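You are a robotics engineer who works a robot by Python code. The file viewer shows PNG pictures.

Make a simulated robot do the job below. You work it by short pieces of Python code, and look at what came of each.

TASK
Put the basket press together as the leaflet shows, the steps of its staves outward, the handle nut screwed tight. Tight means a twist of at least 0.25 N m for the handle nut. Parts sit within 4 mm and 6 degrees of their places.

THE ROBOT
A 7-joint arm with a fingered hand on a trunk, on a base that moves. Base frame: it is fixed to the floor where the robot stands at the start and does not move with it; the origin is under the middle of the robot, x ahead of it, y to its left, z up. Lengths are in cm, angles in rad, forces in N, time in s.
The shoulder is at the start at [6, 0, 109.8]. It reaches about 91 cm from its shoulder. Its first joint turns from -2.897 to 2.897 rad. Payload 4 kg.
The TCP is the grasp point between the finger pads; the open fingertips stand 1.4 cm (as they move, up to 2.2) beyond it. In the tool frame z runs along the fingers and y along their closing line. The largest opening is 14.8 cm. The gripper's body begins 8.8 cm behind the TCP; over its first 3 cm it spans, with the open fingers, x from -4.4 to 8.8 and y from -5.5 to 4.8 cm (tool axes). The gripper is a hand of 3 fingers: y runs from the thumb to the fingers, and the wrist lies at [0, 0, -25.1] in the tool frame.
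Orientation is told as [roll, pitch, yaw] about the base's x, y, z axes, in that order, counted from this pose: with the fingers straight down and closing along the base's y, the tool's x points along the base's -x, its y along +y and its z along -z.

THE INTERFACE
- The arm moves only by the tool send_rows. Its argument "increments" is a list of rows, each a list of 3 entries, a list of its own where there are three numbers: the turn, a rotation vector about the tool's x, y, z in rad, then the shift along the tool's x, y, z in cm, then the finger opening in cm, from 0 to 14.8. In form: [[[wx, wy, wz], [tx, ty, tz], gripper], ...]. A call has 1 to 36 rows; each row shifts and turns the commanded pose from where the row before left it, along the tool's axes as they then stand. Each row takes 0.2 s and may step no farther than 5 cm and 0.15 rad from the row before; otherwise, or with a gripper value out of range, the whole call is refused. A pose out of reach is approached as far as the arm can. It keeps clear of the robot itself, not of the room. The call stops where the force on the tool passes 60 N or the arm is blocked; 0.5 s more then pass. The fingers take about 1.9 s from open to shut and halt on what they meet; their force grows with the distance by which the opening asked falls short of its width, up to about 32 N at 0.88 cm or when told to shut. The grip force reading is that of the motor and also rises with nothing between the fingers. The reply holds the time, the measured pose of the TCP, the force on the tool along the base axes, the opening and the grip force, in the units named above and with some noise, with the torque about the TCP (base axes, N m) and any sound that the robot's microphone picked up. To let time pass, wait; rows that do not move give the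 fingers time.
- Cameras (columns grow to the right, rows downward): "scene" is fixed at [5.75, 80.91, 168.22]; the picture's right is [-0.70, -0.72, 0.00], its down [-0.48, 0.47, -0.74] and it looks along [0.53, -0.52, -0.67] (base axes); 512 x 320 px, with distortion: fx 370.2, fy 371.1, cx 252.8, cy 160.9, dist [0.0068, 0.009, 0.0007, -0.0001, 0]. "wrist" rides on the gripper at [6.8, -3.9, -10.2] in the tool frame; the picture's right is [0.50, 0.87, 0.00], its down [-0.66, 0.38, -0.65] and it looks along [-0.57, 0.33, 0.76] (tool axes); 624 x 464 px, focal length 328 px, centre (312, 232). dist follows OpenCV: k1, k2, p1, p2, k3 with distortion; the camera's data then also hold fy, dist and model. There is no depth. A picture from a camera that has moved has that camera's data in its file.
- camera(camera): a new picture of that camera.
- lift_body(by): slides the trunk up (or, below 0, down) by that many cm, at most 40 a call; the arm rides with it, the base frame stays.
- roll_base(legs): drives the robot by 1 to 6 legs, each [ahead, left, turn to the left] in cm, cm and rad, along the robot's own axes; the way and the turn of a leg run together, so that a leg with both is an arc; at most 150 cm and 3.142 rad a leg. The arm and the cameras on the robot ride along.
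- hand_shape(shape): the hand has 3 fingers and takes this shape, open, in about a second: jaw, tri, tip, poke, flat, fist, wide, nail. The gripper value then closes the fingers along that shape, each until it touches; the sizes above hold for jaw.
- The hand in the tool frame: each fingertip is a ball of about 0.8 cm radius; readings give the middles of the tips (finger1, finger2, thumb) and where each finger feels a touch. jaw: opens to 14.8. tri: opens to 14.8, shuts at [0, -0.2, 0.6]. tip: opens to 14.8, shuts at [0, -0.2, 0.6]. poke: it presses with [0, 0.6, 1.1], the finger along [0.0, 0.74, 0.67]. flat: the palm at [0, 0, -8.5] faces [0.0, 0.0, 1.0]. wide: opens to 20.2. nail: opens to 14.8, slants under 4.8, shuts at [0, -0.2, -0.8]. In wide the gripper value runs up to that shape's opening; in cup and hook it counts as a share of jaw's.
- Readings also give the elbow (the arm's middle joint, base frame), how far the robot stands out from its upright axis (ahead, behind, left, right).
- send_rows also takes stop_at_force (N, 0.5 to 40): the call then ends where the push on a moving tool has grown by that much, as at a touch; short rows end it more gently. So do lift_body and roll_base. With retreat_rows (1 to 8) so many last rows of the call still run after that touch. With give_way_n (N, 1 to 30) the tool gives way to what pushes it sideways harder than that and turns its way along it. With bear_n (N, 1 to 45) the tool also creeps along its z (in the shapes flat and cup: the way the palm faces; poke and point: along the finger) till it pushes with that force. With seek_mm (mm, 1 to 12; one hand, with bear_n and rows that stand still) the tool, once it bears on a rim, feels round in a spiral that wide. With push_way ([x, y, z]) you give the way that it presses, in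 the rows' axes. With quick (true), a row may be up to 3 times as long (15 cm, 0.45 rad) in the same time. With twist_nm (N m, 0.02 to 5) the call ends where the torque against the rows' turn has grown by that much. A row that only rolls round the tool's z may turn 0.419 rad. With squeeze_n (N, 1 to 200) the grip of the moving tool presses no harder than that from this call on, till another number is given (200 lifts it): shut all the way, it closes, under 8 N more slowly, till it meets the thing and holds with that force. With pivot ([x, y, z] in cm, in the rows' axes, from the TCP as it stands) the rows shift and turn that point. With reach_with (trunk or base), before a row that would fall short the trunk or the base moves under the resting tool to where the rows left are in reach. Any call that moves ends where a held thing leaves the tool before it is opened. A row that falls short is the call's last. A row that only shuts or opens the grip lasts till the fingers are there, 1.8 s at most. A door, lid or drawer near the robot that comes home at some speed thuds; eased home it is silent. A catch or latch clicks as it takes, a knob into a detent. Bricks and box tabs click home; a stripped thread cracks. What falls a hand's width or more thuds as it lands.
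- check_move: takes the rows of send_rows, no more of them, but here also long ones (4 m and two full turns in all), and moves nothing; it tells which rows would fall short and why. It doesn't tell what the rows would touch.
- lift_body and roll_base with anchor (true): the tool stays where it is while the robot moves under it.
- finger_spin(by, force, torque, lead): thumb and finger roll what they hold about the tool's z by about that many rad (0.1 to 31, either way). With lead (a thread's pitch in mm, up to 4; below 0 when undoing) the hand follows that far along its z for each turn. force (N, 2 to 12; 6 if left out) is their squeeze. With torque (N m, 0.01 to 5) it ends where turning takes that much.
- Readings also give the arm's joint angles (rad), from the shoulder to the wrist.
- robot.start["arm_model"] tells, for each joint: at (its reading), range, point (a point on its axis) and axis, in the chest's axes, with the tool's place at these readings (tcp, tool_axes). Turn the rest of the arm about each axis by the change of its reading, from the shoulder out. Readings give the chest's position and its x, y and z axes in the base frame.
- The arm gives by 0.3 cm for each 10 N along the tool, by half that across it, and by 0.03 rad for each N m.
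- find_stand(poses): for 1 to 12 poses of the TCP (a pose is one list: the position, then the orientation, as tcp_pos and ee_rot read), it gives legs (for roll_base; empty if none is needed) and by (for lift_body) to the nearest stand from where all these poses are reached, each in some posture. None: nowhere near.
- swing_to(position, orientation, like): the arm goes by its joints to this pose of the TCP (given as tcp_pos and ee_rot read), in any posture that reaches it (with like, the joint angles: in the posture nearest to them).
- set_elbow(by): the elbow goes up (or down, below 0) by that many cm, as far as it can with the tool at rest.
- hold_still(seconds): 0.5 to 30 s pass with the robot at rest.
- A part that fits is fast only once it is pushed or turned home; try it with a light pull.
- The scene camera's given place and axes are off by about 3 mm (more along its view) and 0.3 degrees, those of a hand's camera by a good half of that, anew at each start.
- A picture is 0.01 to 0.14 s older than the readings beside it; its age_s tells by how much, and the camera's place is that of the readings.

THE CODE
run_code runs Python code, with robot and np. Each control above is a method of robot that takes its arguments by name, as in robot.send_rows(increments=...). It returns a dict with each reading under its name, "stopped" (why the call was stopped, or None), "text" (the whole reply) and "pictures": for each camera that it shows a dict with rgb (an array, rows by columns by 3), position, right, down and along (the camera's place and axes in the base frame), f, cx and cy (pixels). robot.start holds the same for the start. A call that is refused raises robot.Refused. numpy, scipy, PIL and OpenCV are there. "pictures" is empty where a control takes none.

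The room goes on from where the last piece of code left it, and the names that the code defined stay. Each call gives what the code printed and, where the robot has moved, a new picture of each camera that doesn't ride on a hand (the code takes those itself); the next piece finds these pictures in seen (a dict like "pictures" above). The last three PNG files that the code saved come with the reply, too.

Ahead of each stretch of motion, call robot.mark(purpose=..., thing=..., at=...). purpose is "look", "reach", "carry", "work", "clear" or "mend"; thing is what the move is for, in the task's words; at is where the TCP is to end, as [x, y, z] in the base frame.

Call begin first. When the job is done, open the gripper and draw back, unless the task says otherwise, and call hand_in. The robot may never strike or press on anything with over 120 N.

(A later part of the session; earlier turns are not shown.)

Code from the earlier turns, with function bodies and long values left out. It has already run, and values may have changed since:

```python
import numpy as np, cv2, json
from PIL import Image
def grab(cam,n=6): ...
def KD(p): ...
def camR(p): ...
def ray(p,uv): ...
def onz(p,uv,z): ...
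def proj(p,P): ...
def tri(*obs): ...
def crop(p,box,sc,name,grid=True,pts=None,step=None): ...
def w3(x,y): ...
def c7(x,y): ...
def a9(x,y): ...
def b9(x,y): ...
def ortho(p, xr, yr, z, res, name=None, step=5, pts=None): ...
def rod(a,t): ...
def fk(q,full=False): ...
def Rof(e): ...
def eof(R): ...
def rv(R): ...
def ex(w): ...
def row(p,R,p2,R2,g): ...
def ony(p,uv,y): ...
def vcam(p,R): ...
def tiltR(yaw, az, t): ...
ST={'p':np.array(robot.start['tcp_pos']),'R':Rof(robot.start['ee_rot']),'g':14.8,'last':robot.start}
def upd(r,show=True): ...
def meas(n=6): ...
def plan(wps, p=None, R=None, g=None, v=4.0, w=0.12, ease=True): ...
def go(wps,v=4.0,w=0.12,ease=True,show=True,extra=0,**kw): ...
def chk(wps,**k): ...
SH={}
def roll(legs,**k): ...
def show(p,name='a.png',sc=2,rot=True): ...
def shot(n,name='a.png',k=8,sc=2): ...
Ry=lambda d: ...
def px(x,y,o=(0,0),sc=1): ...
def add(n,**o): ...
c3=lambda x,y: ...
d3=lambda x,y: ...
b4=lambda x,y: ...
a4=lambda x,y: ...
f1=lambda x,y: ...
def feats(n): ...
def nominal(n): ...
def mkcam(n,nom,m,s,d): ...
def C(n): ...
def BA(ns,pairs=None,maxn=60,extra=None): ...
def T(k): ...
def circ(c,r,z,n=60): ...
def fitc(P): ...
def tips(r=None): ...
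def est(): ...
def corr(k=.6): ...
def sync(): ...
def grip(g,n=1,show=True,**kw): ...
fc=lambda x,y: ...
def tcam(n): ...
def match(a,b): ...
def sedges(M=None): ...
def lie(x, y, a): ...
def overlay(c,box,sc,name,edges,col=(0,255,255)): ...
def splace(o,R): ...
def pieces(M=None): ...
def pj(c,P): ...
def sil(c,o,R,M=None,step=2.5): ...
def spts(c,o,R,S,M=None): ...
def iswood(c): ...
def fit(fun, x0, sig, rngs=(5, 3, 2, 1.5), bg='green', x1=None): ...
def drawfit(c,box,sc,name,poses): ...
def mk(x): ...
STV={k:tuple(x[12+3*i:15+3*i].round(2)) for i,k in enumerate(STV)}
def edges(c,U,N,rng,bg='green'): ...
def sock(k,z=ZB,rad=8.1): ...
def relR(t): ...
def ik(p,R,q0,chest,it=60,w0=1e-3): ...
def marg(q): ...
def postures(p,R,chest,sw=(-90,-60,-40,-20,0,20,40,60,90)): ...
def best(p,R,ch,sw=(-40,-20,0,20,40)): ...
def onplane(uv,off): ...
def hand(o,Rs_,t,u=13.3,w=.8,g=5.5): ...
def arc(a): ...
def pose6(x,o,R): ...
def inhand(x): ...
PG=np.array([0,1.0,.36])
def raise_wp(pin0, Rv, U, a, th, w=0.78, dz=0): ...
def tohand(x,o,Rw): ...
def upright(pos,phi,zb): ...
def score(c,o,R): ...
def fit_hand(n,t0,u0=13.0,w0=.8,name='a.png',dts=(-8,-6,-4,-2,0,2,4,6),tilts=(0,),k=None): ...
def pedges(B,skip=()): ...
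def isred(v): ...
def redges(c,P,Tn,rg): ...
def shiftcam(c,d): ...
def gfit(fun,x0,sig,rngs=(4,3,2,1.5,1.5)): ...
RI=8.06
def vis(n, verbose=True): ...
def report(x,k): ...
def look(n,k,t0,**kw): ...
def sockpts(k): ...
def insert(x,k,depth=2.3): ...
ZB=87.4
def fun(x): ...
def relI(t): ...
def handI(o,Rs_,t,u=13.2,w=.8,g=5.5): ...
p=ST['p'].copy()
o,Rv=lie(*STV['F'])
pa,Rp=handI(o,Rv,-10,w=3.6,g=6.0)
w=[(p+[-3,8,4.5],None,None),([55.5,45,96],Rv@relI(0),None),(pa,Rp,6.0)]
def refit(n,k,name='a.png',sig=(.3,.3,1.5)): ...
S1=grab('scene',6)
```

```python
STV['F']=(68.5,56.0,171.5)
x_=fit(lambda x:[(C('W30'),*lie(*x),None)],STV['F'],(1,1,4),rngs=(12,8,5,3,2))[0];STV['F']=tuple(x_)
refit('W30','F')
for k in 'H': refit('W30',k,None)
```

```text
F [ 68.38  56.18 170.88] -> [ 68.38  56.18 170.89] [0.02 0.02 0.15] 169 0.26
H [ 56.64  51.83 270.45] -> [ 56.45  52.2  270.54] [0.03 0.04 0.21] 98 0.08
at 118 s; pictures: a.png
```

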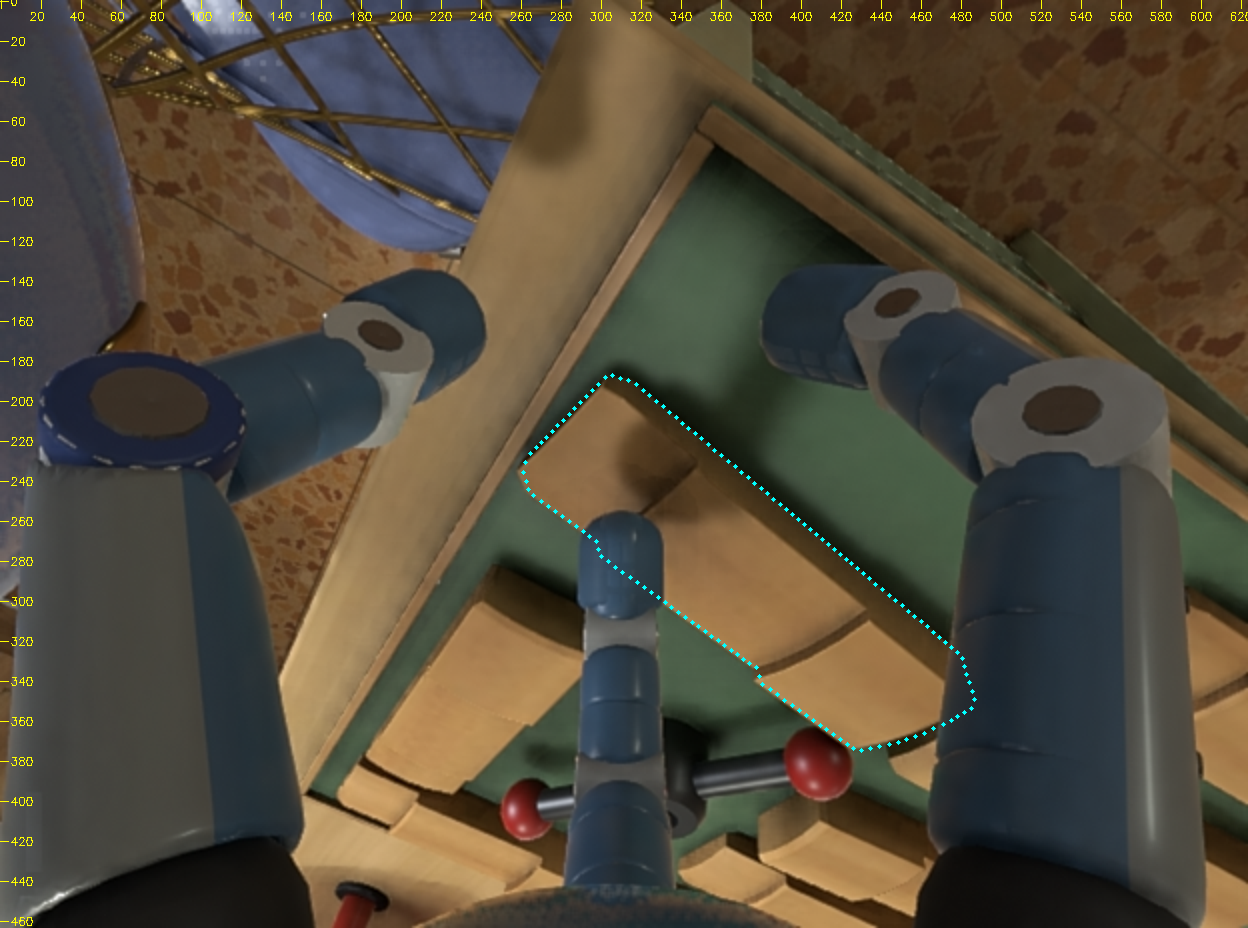

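```python
def relI2(t): return relI(t)
def inhand(x):
    Rt=ex([0,x[5],x[4]])@(relI(x[0]) if CFG['in'] else relR(x[0])).T
    return np.array([x[3],x[6],x[7]])-Rt@[x[1],0,x[2]],Rt
CFG={'in':True}
def down_pinch(k,t,u,H=handI):
    o,Rv=lie(*STV[k])
    pa,Rp=H(o,Rv,t,u=u,w=2.4,g=6.0);pb,_=H(o,Rv,t,u=u,w=1.4,g=5.8);pc,_=H(o,Rv,t,u=u,w=.35)
    if np.linalg.norm(pa-ST['p'])>1.8: go([(pa,Rp,6.0)],v=2,show=False,ease=False);w=[]
    else: w=[(pa,Rp,6.0)]
    r=go(w+[(pb,Rp,5.8),(pc,Rp,5.5)],v=.45,stop_at_force=4);print(tips());sync();return o,Rv
o,Rv=down_pinch('F',-14,12.9)
shot('W31',None);drawfit(C('W31'),(0,0,624,464),2,'a.png',[lie(*STV['F'])])
```

```text
time_s: 120.8 | tcp_pos: [54.22, 58.32, 84.72] | ee_rot: [-0.241, -0.001, -1.729] | contact_force: [0.8, 0.1, 1.2] | ft_torque: [-0.03, 0.01, 0.03] | gripper_width: 5.6 | grip_force: 0.1 | fingertips: [[3.06, 1.77, 0.66], [-3.08, 1.72, 0.56], [-0.06, -3.63, 0.62]] | touch: [[2.83, 2.32, 1.54], [-2.84, 2.18, 1.61], -] | joint angles: [0.087, 0.497, 0.346, 2.302, -0.129, 0.595, 0.506] | joints allow a turn about the tool's z of: [3.665, -4.538] | chest position: [21.23, 50.27, 109.76] | stopped in row 6: the force on the tool changed by as much as was asked; the commanded pose now lies on the row's line, as far along as the tool got
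STOPPED stopped in row 6: the force on the tool changed by as much as was asked; the commanded pose now lies on the row's line, as far along as the tool got
[[56.24 61.09 83.65]
 [55.25 55.04 83.77]
 [50.58 58.84 84.98]]
at 121 s; pictures: scene, a.png
```

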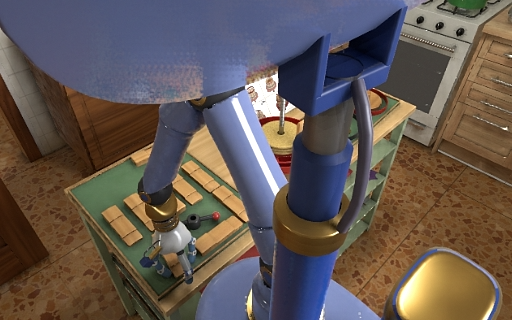

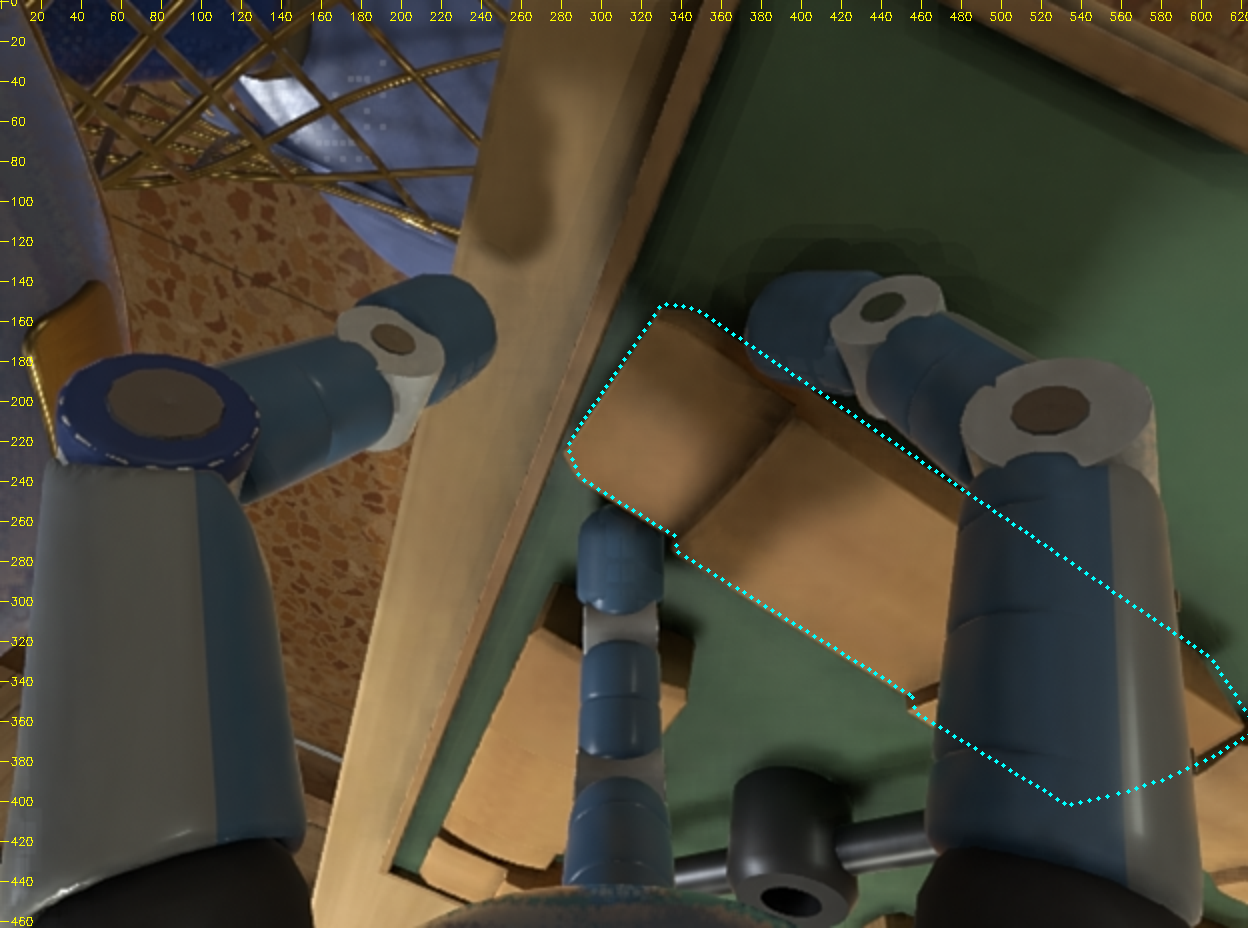

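```python
def raise_wp(pin0,Rv,U,a,th,w=.78,dz=0):
    e=Rv[:,0];a=np.radians(a);Ue=U-.2
    P=pin0+e*(Ue*(np.cos(a)-1)-w*np.sin(a))+np.array([0,0,Ue*np.sin(a)+w*(np.cos(a)-1)+dz]);R=Rv@(relI(th) if CFG['in'] else relR(th))
    return (P-R@PG,R,None)
def fit_g(n,t0,u0=13,name='a.png'):
    c=tcam(n);tc_=np.array(ST['last']['fingertips'][:2]).mean(0)
    x,sd,kk,m=fit(lambda x:[(c,*inhand(np.r_[x,tc_[1:]]),None)],[t0,u0,.8,tc_[0],0,0],[2,.5,.3,.08,.03,.03],rngs=(8,5,3,2,1.5));x=np.r_[x,tc_[1:]]
    print('t,u,w,v,twist,tilt',x.round(2),sd.round(2),kk,round(m,2))
    if name: drawfit(c,(0,0,624,464),2,name,[inhand(x)])
    return x
go([(ST['p']+[0,0,-.2],None,3.2)],squeeze_n=12,extra=2);print(tips())
robot.mark(purpose='carry',thing='stave',at=[62,3,101])
pin0=ST['p']+ST['R']@PG
go([raise_wp(pin0,Rv,13,12,-12)],v=1.4);print(tips())
shot('W32',None,k=3);x=fit_g('W32',0)
```

```text
time_s: 121.8 | tcp_pos: [54.14, 58.29, 84.56] | ee_rot: [-0.24, -0.001, -1.729] | contact_force: [3.6, 0.1, 0.5] | mean force: [2.07, -0.17, 3.16] | ft_torque: [-0.04, -0.03, 0.05] | gripper_width: 4.57 | grip_force: 11.6 | fingertips: [[2.8, 1.21, 0.34], [-2.67, 1.28, 0.56], [-0.04, -2.09, 0.25]] | touch: [[2.15, 1.23, 0.43], [-2.18, 1.31, 0.47], -] | joint angles: [0.086, 0.503, 0.342, 2.304, -0.133, 0.586, 0.508] | joints allow a turn about the tool's z of: [3.665, -4.538] | chest position: [21.28, 50.28, 109.75]
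[[55.66 60.88 83.94]
 [54.82 55.48 83.71]
 [52.07 58.58 84.81]]
time_s: 122.9 | tcp_pos: [54.4, 58.37, 87.15] | ee_rot: [-0.217, 0.005, -1.725] | contact_force: [-1.0, 0.2, -0.2] | ft_torque: [-0.01, 0.04, -0.02] | gripper_width: 4.43 | grip_force: 12.4 | fingertips: [[2.77, 1.0, 0.36], [-2.67, 1.01, 0.33], [0.05, -2.03, 0.12]] | touch: [[2.24, 0.94, 0.44], [-2.22, 1.03, 0.39], -] | joint angles: [0.108, 0.419, 0.367, 2.309, -0.103, 0.639, 0.485] | joints allow a turn about the tool's z of: [3.665, -4.538] | chest position: [21.24, 50.28, 109.76]
[[55.71 60.97 86.6 ]
 [54.89 55.59 86.6 ]
 [52.42 58.73 87.47]]
t,u,w,v,twist,tilt [ 0.26 12.94  0.83  0.09  0.01 -0.01  1.    0.34] [0.38 0.03 0.07 0.04 0.   0.01] 126 0.24
at 123 s; pictures: scene, a.png
```

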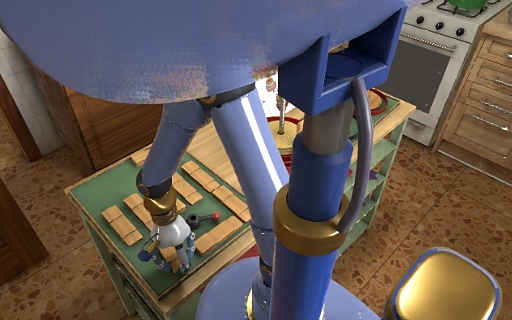

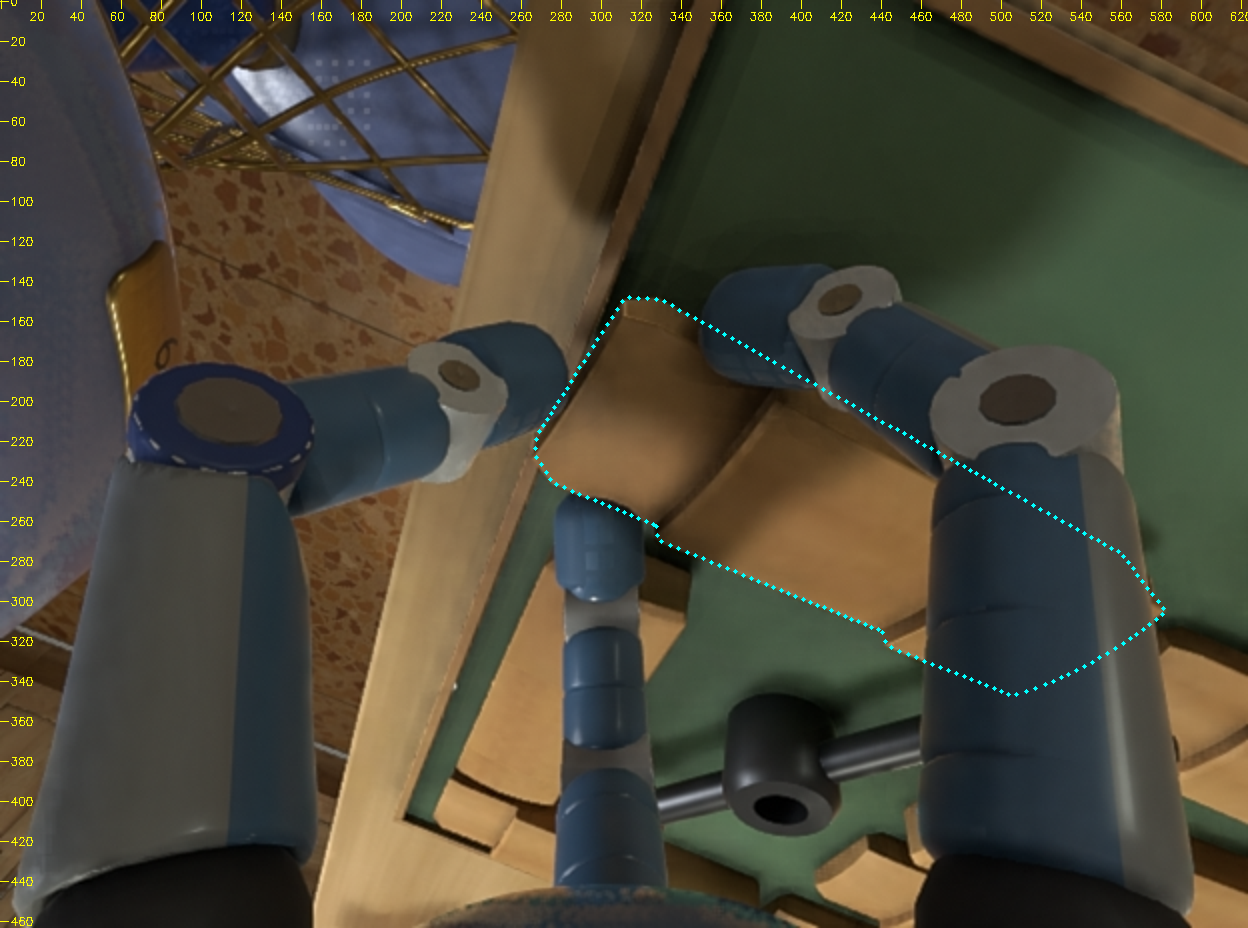

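```python
def ok(w,**k):
    rows=plan(w,**k)[0];r=robot.check_move(increments=rows[:36]);g='every row' in r['text']
    if not g or len(rows)>36: print(len(rows),r['text'])
    return g
def UP(xh,x,y,phi,z): return (*tohand(xh,*upright((x,y),phi,z)),None)
xh=np.array([82,12.95,.8,.08,0,0,1.0,.36])
w=[raise_wp(pin0,Rv,13,a,th,dz=dz) for a,th,dz in ((30,-6,0),(50,3,0),(68,11,0),(76,12,.8))]+[UP(xh,66,53,-15,91)]
if ok(w,v=2.6,w=.1):
    go(w,v=2.6,w=.1)
    shot('W33',None,k=3);x=fit_hand('W33',82)
```

```text
Traceback (most recent call last):
  File "code63", line 9, in <module>
    if ok(w,v=2.6,w=.1):
       ~~^^^^^^^^^^^^^^
TypeError: ok() got multiple values for argument 'w'
at 123 s; pictures: none, as the robot has not moved
```

```python
def ok(wps,**k):
    rows=plan(wps,**k)[0];r=robot.check_move(increments=rows[:36]);g='every row' in r['text']
    if not g or len(rows)>36: print(len(rows),r['text'])
    return g
if ok(w,v=2.6,w=.1):
    go(w,v=2.6,w=.1)
    shot('W33',None,k=3);x=fit_hand('W33',82)
```

```text
time_s: 127.8 | tcp_pos: [65.84, 52.69, 104.59] | ee_rot: [-0.141, -0.001, -1.835] | contact_force: [-0.4, -0.2, -0.8] | ft_torque: [0.02, 0.02, 0.04] | gripper_width: 4.48 | grip_force: 12.0 | fingertips: [[2.6, 0.97, 0.46], [-2.62, 0.86, 0.44], [0.04, -2.14, 0.21]] | touch: [[2.23, 0.98, 0.49], [-2.17, 1.06, 0.69], -] | joint angles: [0.208, 0.258, 0.291, 1.813, -0.028, 1.215, 0.353] | joints allow a turn about the tool's z of: [2.793, -4.363] | chest position: [21.25, 50.28, 109.76]
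t,u,w,v,twist,tilt [72.935 12.88   0.76   0.043  0.056  0.041  0.915  0.45 ] [0.271 0.091 0.018 0.077 0.009 0.01 ] [(45, 72.9), (32, 75.8), (27, 77.1), (23, 79.1), (20, 82.1)] 0.84
at 128 s; pictures: scene, a.png
```

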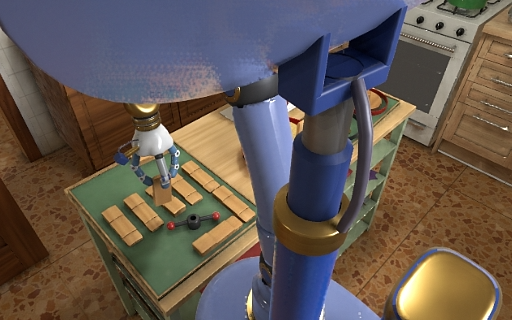

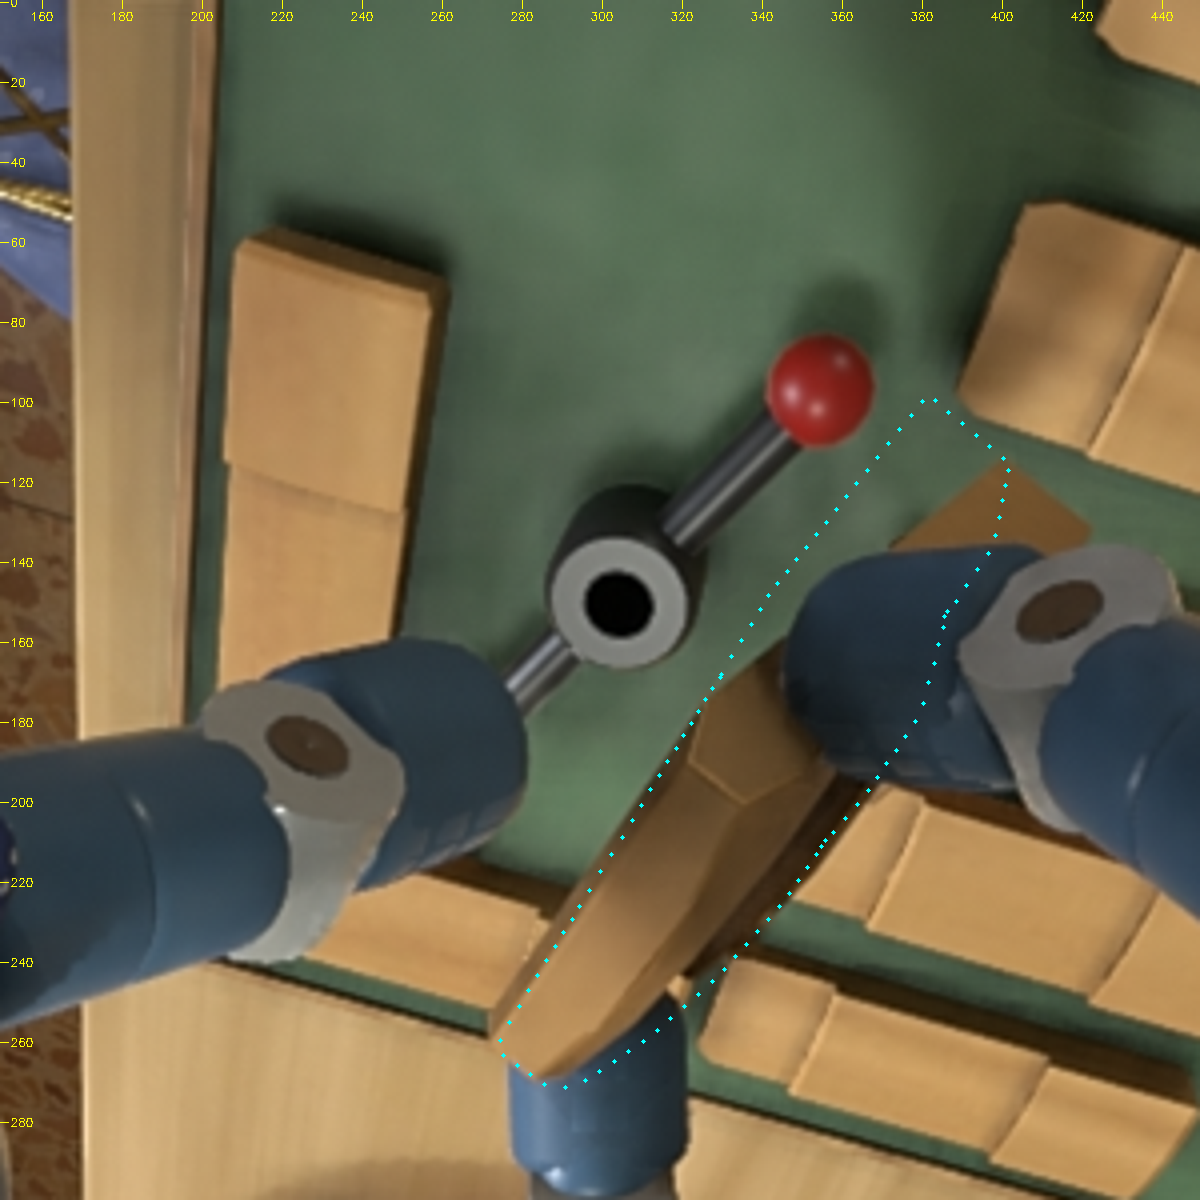

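```python
def fit_hand(n,t0,u0=13.0,w0=.8,name='a.png',dts=(-8,-6,-4,-2,0,2,4,6),tilts=(0,),k=None,box=(150,0,450,300)):
    c=tcam(n);tc_=np.array(ST['last']['fingertips'][:2]).mean(0)
    def f(x): return [(c,*inhand(np.r_[x,tc_[1:]]),None)]
    out=[]
    for dt in dts:
      for tl in tilts:
        x0=[t0+dt,u0,w0,tc_[0]+.03,0,tl]
        try: x,sd,kk,m=fit(f,[t0+dt,u0,w0,tc_[0]+.03,0,0],[8,.3,.2,.08,.025,.03],rngs=(5,3,2,1.5),bg='any',x1=x0)
        except ValueError: continue
        out.append((score(*f(x)[0][:3]),x,sd,m))
    out.sort(key=lambda a:-a[0]);s,x,sd,m=out[0];x=np.r_[x,tc_[1:]]
    print('t,u,w,v,twist,tilt',x.round(3),sd.round(3),[(a[0],round(float(a[1][0]),1)) for a in out[:5]],round(m,2))
    if name:
        drawfit(c,box,4,name,[inhand(x)])
        if k is not None:
            im=np.array(Image.open(name))
            for kk in (k-1,k,k+1):
                for u,v in pj(C(n),sockpts(kk)): cv2.circle(im,(int((u-box[0]+.5)*4),int((v-box[1]+.5)*4)),1,(255,255,0),-1)
            Image.fromarray(im).save(name)
    return x
x=fit_hand('W33',62,box=(220,50,500,300))
```

```text
t,u,w,v,twist,tilt [64.249 12.868  0.829  0.053 -0.012  0.012  0.915  0.45 ] [0.146 0.072 0.008 0.061 0.006 0.005] [(130, 64.2), (128, 64.3), (128, 64.3), (128, 64.3), (80, 60.9)] 0.23
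at 128 s; pictures: a.png
```

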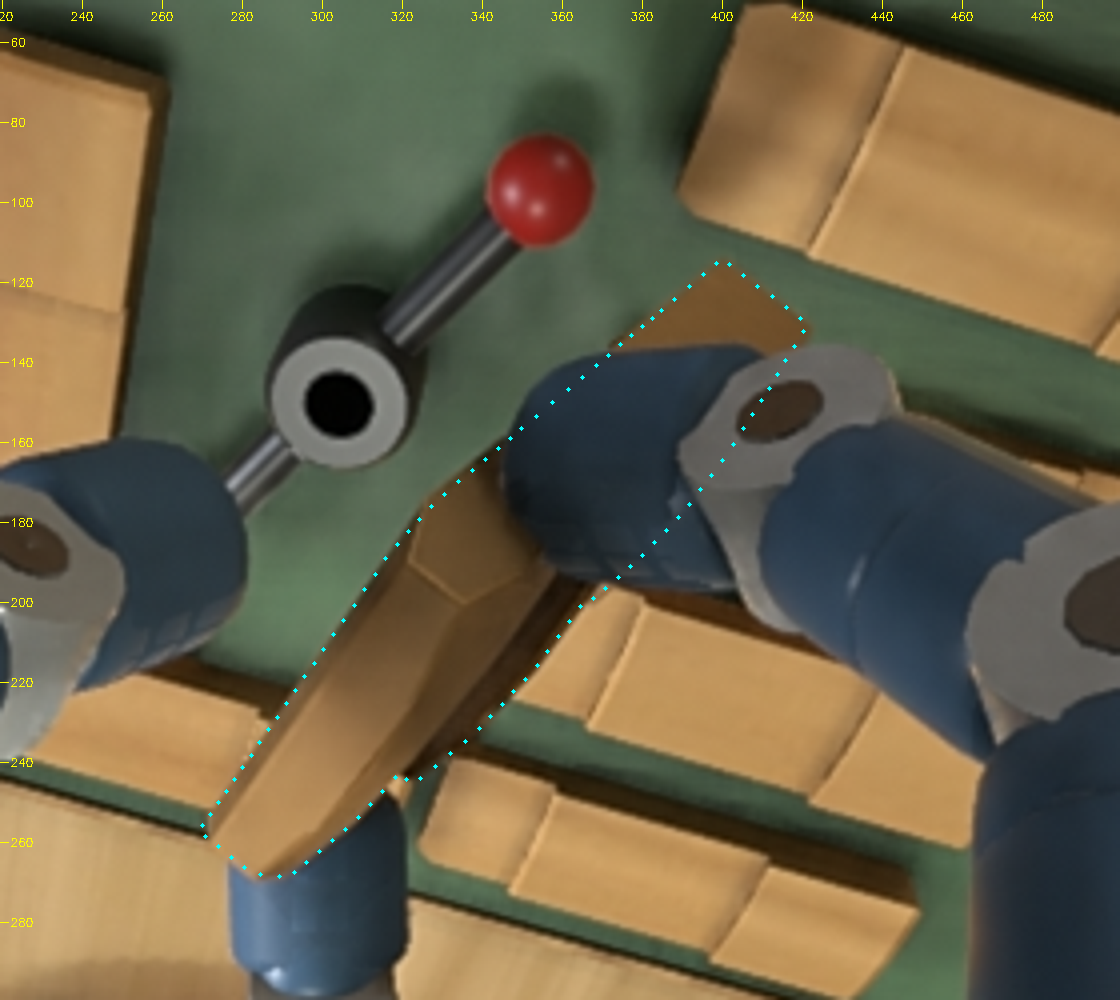

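```python
roll([[0,-24,0]])
xh=x.copy();xh[0]=59;xh[4]=xh[5]=0
w=[UP(xh,58,20,-60,91.6),UP(xh,54.5,9,-105,91.6),UP(xh,57.5,2.0,-138,91.3),(*tohand(xh,*sock(-4,90.6,8.5)),None)]
if ok(w,v=3,w=.1):
    go(w,v=3,w=.1);print(tips())
    x=look('W34',-4,59,u0=12.9,box=(220,50,500,300),dts=(-6,-3,0,3,6))
```

```text
time_s: 132.0 | tcp_pos: [65.71, 28.86, 104.62] | ee_rot: [-0.142, 0.004, -1.834] | contact_force: [-0.5, -0.3, -0.6] | ft_torque: [0.02, 0.01, 0.01] | gripper_width: 4.48 | grip_force: 11.9 | fingertips: [[2.6, 0.97, 0.46], [-2.62, 0.86, 0.44], [0.04, -2.14, 0.21]] | touch: [[2.22, 0.95, 0.5], [-2.22, 0.98, 0.71], -] | joint angles: [0.209, 0.258, 0.291, 1.813, -0.026, 1.213, 0.349] | chest position: [21.11, 26.58, 109.71]
[20.62, 26.58, 0.002] [52.6, 30.4, 32.7, 27.1]
time_s: 137.5 | tcp_pos: [60.72, 2.57, 104.57] | ee_rot: [-0.535, -0.004, 2.185] | contact_force: [0.7, 0.4, -1.2] | ft_torque: [0.04, 0.02, -0.02] | gripper_width: 4.48 | grip_force: 11.7 | fingertips: [[2.6, 0.97, 0.46], [-2.62, 0.86, 0.44], [0.04, -2.14, 0.21]] | touch: [[2.22, 0.91, 0.48], [-2.18, 1.01, 0.56], -] | joint angles: [0.707, 0.213, -0.248, 1.986, 0.686, 1.065, 1.197] | joints allow a turn about the tool's z of: [1.92, -4.189] | chest position: [21.1, 26.58, 109.71]
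[[ 61.73   0.1  103.67]
 [ 58.79   4.42 103.76]
 [ 62.34   3.66 105.48]]
cam shift [ 0.1  -0.   -0.01] [0.06 0.05 0.06] 75 0.13
t,u,w,v,twist,tilt [61.864 12.908  0.805  0.08  -0.019  0.007  0.915  0.45 ] [0.167 0.079 0.012 0.064 0.007 0.005] [(113, 61.9), (110, 61.8), (79, 61.5), (74, 63.0), (55, 60.1)] 0.35
foot (up,side,out) [ 3.34 -0.16 -0.37] turn (about up,side,out) deg [ 0.8 -2.6  0.8]
at 138 s; pictures: scene, a.png
```

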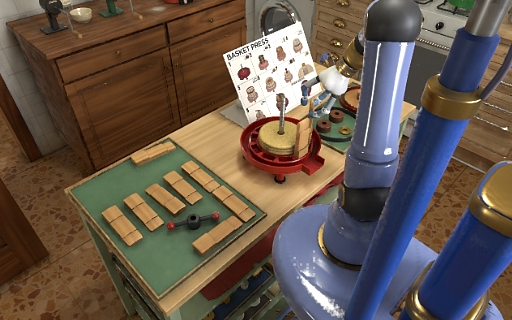

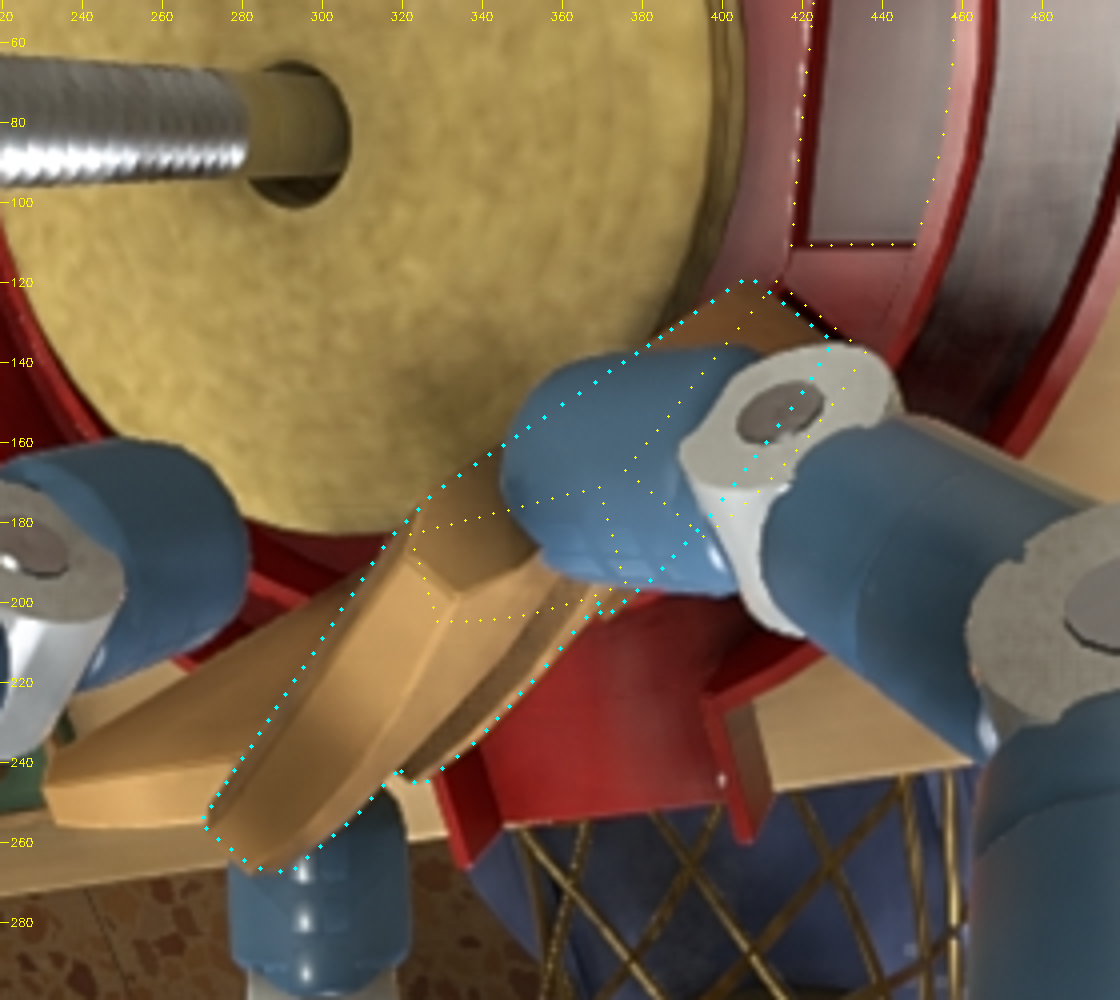

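```python
def insert(x,k,lean=None):
    a,b=report(x,k);os_,Rs_=sock(k,ZB,RI);ot,Rt=inhand(x)
    R=ex(Rs_@np.radians([-b[0],0,-b[2]]))@ST['R']
    P=lambda up:os_+Rs_@[up,0,0]-R@ot
    w=[(P(2.3),R,None)] if a[0]>2.5 else []
    return go(w+[(P(1.3),R,None),(P(-.15),R,None)],v=.45,stop_at_force=4)
def seat(x,k):
    ot,Rt=inhand(x);p,R=est();os_,Rs_=sock(k,ZB,RI);a=Rs_.T@(p+R@ot-os_);print('foot by readings',a.round(2));return a
r=insert(x,-4);a=seat(x,-4)
shot('W35','a.png',k=3)
```

```text
foot (up,side,out) [ 3.34 -0.16 -0.37] turn (about up,side,out) deg [ 0.8 -2.6  0.8]
time_s: 142.2 | tcp_pos: [60.47, 2.17, 101.32] | ee_rot: [-0.546, -0.013, 2.173] | contact_force: [0.0, 0.6, 0.6] | ft_torque: [0.01, 0.02, 0.0] | gripper_width: 4.48 | grip_force: 11.9 | fingertips: [[2.62, 0.81, 0.28], [-2.55, 0.87, 0.41], [0.04, -2.14, 0.21]] | touch: [[2.09, 0.77, 0.57], [-2.19, 0.93, 0.71], -] | joint angles: [0.73, 0.269, -0.248, 2.026, 0.742, 1.011, 1.115] | joints allow a turn about the tool's z of: [1.92, -4.189] | chest position: [21.1, 26.57, 109.71] | stopped in row 9: the force on the tool changed by as much as was asked; the commanded pose now lies on the row's line, as far along as the tool got
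STOPPED stopped in row 9: the force on the tool changed by as much as was asked; the commanded pose now lies on the row's line, as far along as the tool got
foot by readings [ 0.16 -0.06  0.12]
at 143 s; pictures: scene, a.png
```

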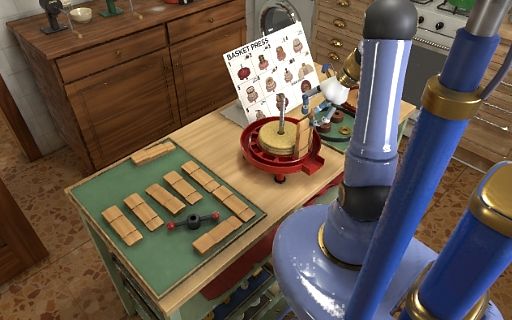

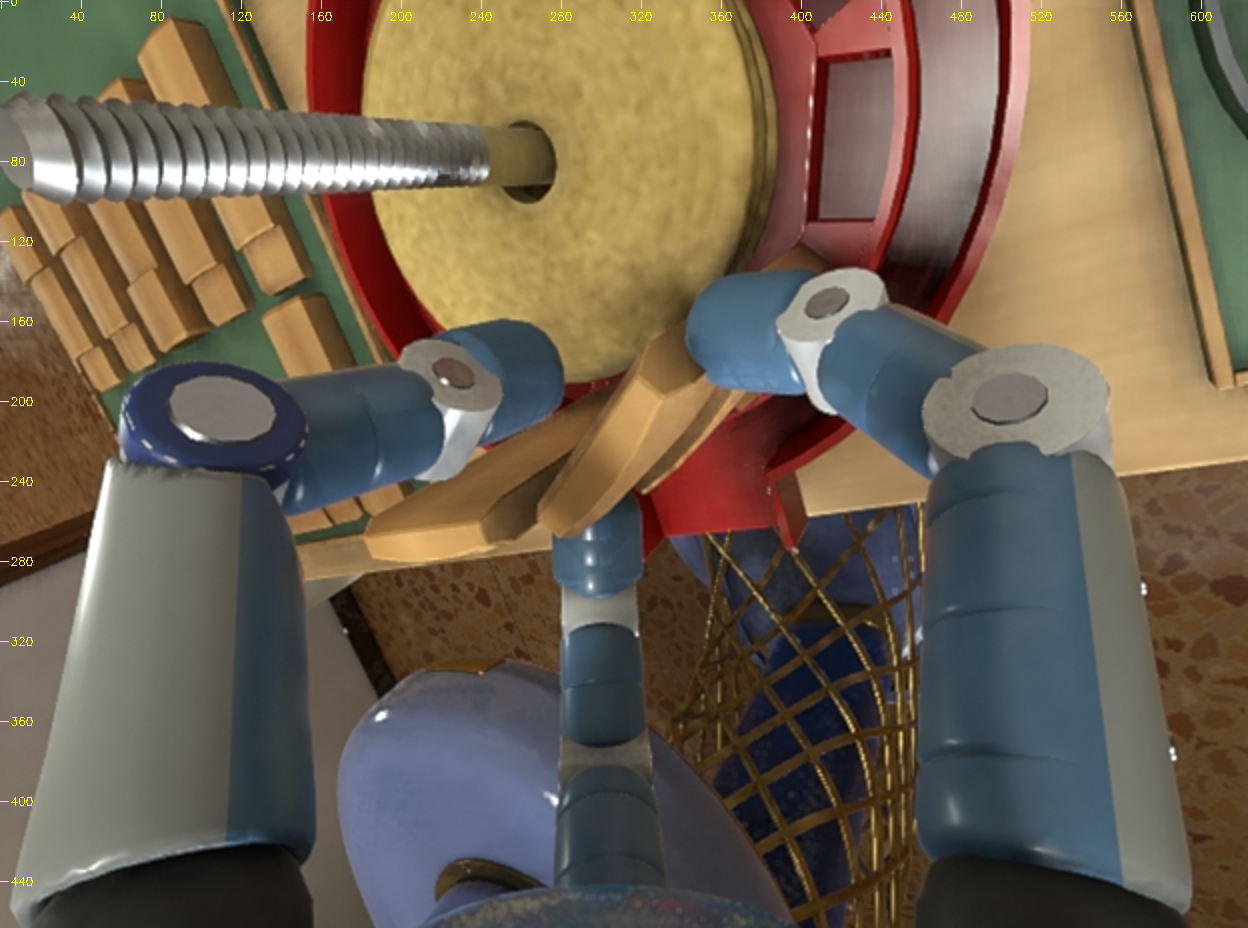

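```python
def release(k,dr=-.3):
    n=sock(k)[1][:,2];p=ST['p'].copy();z=ST['R'][:,2]
    robot.mark(purpose='clear',thing='stave',at=list((p-4.5*z).round(1)))
    go([(p+dr*n,None,5.9)],extra=1,show=False)
    go([(p+dr*n+[0,0,1.5]-3*z,None,None)],v=2,ease=False,show=False)
    return p+dr*n+[0,0,1.5]-3*z
NS=[36]
def nn(): NS[0]+=1;return 'W%d'%NS[0]
def approach(k,t,via,u=13.0,H=handI):
    o,Rv=lie(*STV[k]);pa,Rp=H(o,Rv,t,u=u,w=3.4,g=6.0)
    robot.mark(purpose='reach',thing='stave',at=list(H(o,Rv,t,u=u)[0].round(1)))
    R1=ST['R'];dR=rv(R1.T@Rp);P=[ST['p']]+[np.array(v[:3],float) for v in via]+[pa];s=np.cumsum([np.linalg.norm(P[i+1]-P[i]) for i in range(len(P)-1)]);s/=s[-1]
    w=[(P[i+1],R1@ex(dR*min(1,s[i]*1.1)),None) for i in range(len(via))]+[(pa,Rp,6.0)]
    if not ok(w): return False
    go(w);corr();n=nn();shot(n,None,k=4)
    STV[k]=tuple(fit(lambda x:[(C(n),*lie(*x),None)],STV[k],(.6,.6,2),rngs=(10,6,3))[0]);refit(n,k);return True
release(-4);shot('W36','b.png',k=3)
approach('A',-14,[(57.5,12,106.5),(64,42,98)])
```

```text
time_s: 150.2 | tcp_pos: [71.24, 61.77, 87.4] | ee_rot: [-0.251, -0.005, -1.563] | contact_force: [1.0, -0.8, 0.1] | ft_torque: [-0.02, 0.0, 0.01] | gripper_width: 6.08 | grip_force: 0.0 | fingertips: [[3.31, 1.89, 0.56], [-3.32, 1.86, 0.6], [0.0, -3.9, 0.54]] | joint angles: [-0.476, 1.077, 0.307, 0.984, -0.129, 1.311, 0.689] | joints allow a turn about the tool's z of: [2.618, -4.014] | chest position: [21.1, 26.59, 109.71]
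A [ 85.32  61.99 180.02] -> [ 85.32  61.99 180.01] [0.01 0.03 0.14] 140 0.19
at 150 s; pictures: scene, b.png, a.png
```

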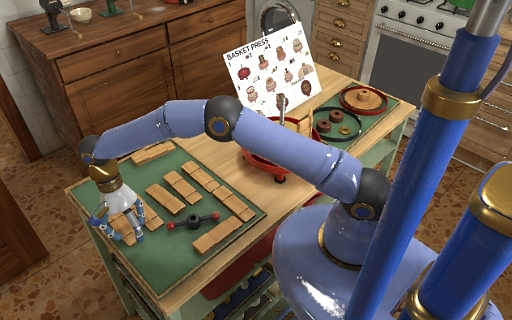

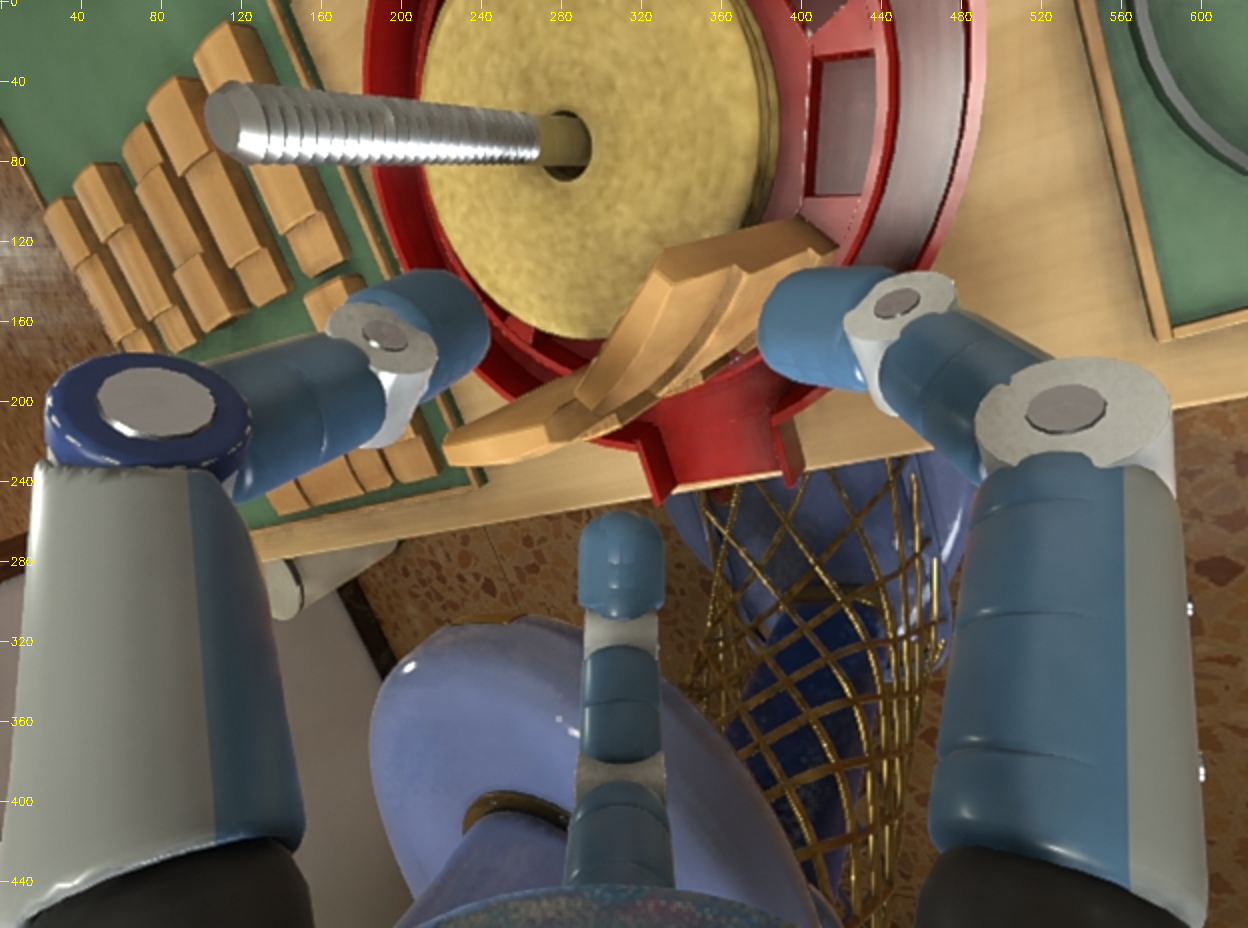

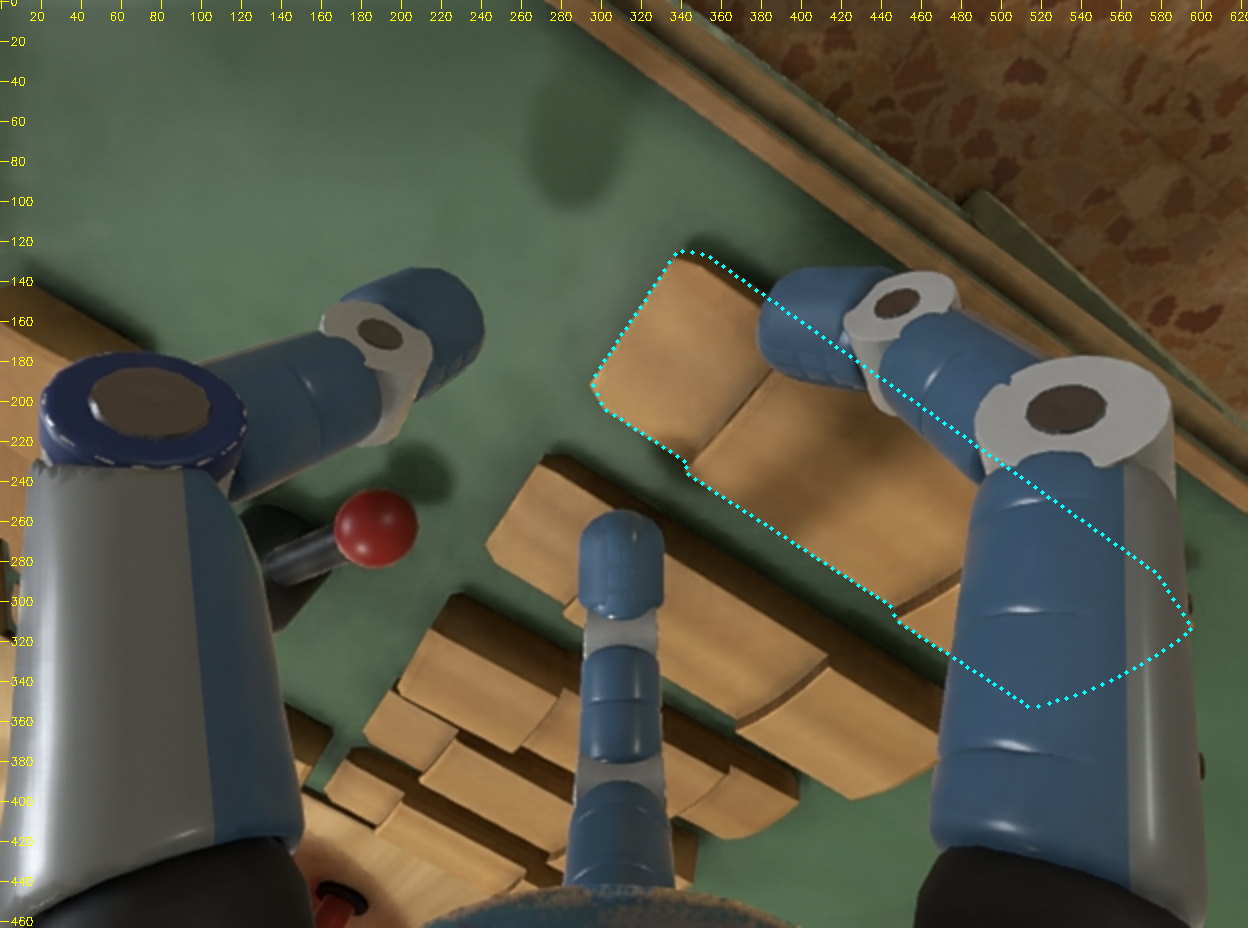

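```python
def pinch(k,t,u,ks,H=handI):
    global o,Rv,pin0
    o,Rv=down_pinch(k,t,u,H)
    if 'touch' not in ST['last']: print('no floor touch')
    r=go([(ST['p']+[0,0,-.2],None,3.2)],squeeze_n=12,extra=2)
    robot.mark(purpose='carry',thing='stave',at=list((sock(ks,101,8.5)[0]).round(1)))
    pin0=ST['p']+ST['R']@PG
    go([raise_wp(pin0,Rv,u,12,t+3)],v=1.4)
    n=nn();shot(n,None,k=3);x=fit_g(n,t+15,u);tc=ST['last'].get('touch')
    held=4.2<ST['last']['gripper_width']<4.9 and ST['last']['grip_force']>8
    print('held',held);return x,held
def raise_list(U,ths=((30,2,0),(45,16,0),(56,25,.1),(66,18,1.5))): return [raise_wp(pin0,Rv,U,a,th,dz=dz) for a,th,dz in ths]
def hover(xh,k,rad=9.0,z=91.2): return [(*tohand(xh,*sock(k,93.2,rad+.8)),None),(*tohand(xh,*sock(k,z,rad)),None)]
BOX=(200,30,500,300)
x,held=pinch('A',-14,13.0,-3)
if held and x[2]<.92:
    xh=np.array([74,x[1],.8,.08,0,0,.95,.42])
    w=raise_list(x[1])+[UP(xh,79,52,-5,90),UP(xh,77,28,-20,93.8),UP(xh,75,8,-50,94),UP(xh,71,-1,-85,94)]+hover(xh,-3)
    if ok(w,v=3.6,w=.11):
        go(w,v=3.6,w=.11);x=look(nn(),-3,74,u0=x[1],box=BOX,dts=(-12,-9,-6,-3,0,3,6,9))
```

```text
time_s: 152.5 | tcp_pos: [70.88, 61.98, 84.66] | ee_rot: [-0.245, 0.002, -1.573] | contact_force: [-0.5, 0.0, 4.8] | ft_torque: [0.03, -0.07, -0.01] | gripper_width: 5.52 | grip_force: 0.0 | fingertips: [[2.95, 1.71, 0.62], [-3.08, 1.67, 0.61], [0.03, -3.61, 0.58]] | touch: [[2.9, 2.04, 1.49], [-2.72, 2.1, 1.41], -] | joint angles: [-0.48, 1.1, 0.3, 1.023, -0.127, 1.239, 0.698] | joints allow a turn about the tool's z of: [2.618, -4.014] | chest position: [21.08, 26.58, 109.71] | stopped in row 8: the force on the tool changed by as much as was asked; the commanded pose now lies on the row's line, as far along as the tool got
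STOPPED stopped in row 8: the force on the tool changed by as much as was asked; the commanded pose now lies on the row's line, as far along as the tool got
[[72.4  64.93 83.65]
 [72.35 58.9  83.66]
 [67.24 62.02 84.97]]
time_s: 153.5 | tcp_pos: [70.87, 61.92, 84.55] | ee_rot: [-0.245, 0.0, -1.573] | contact_force: [1.4, -0.4, 0.0] | mean force: [0.83, -0.15, 3.26] | ft_torque: [0.01, -0.04, 0.01] | gripper_width: 4.34 | grip_force: 11.8 | fingertips: [[2.79, 0.97, 0.34], [-2.74, 0.86, 0.38], [0.02, -1.93, 0.19]] | touch: [[2.26, 1.0, 0.53], [-2.21, 1.04, 0.44], -] | joint angles: [-0.48, 1.105, 0.3, 1.021, -0.127, 1.236, 0.698] | joints allow a turn about the tool's z of: [2.618, -4.014] | chest position: [21.11, 26.59, 109.7]
time_s: 154.6 | tcp_pos: [71.24, 62.23, 87.1] | ee_rot: [-0.196, 0.004, -1.573] | contact_force: [-0.2, 0.1, -0.6] | ft_torque: [-0.04, 0.04, -0.01] | gripper_width: 4.29 | grip_force: 11.3 | fingertips: [[2.75, 0.92, 0.41], [-2.74, 0.86, 0.38], [0.02, -1.93, 0.19]] | touch: [[2.24, 0.89, 0.37], [-2.15, 0.94, 0.38], [-0.01, -1.25, 0.31]] | joint angles: [-0.487, 1.035, 0.291, 1.068, -0.136, 1.218, 0.714] | joints allow a turn about the tool's z of: [2.618, -4.014] | chest position: [21.12, 26.59, 109.71]
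t,u,w,v,twist,tilt [ 0.26 13.02  0.87  0.05 -0.   -0.03  0.89  0.4 ] [0.46 0.03 0.09 0.04 0.   0.02] 90 0.43
held True
time_s: 156.5 | tcp_pos: [76.32, 61.99, 93.9] | ee_rot: [0.389, 0.002, -1.566] | contact_force: [0.0, 0.6, -0.6] | ft_torque: [-0.01, 0.01, 0.02] | gripper_width: 3.06 | grip_force: 12.3 | fingertips: [[1.3, 0.79, 0.29], [-1.23, 0.68, 0.25], [0.02, -1.89, 0.23]] | joint angles: [-0.703, 0.717, 0.042, 1.468, -0.438, 0.707, 1.026] | joints allow a turn about the tool's z of: [2.967, -4.363] | chest position: [21.06, 26.61, 109.71] | stopped in row 8: the held thing left the tool; the commanded pose is now the measured one
STOPPED stopped in row 8: the held thing left the tool; the commanded pose is now the measured one
cam shift [ 0.   -0.    0.01] [0.12 0.12 0.1 ] 3 0.64
t,u,w,v,twist,tilt [70.864 13.018  0.814  0.065  0.004  0.002  0.735  0.27 ] [0.279 0.299 0.051 0.08  0.022 0.03 ] [(22, 70.9), (20, 78.9), (19, 73.8), (17, 68.6), (16, 78.0)] 0.31
foot (up,side,out) [ -3.81   1.38 -65.37] turn (about up,side,out) deg [103.5  27.6  39.3]
at 157 s; pictures: scene, a.png
```

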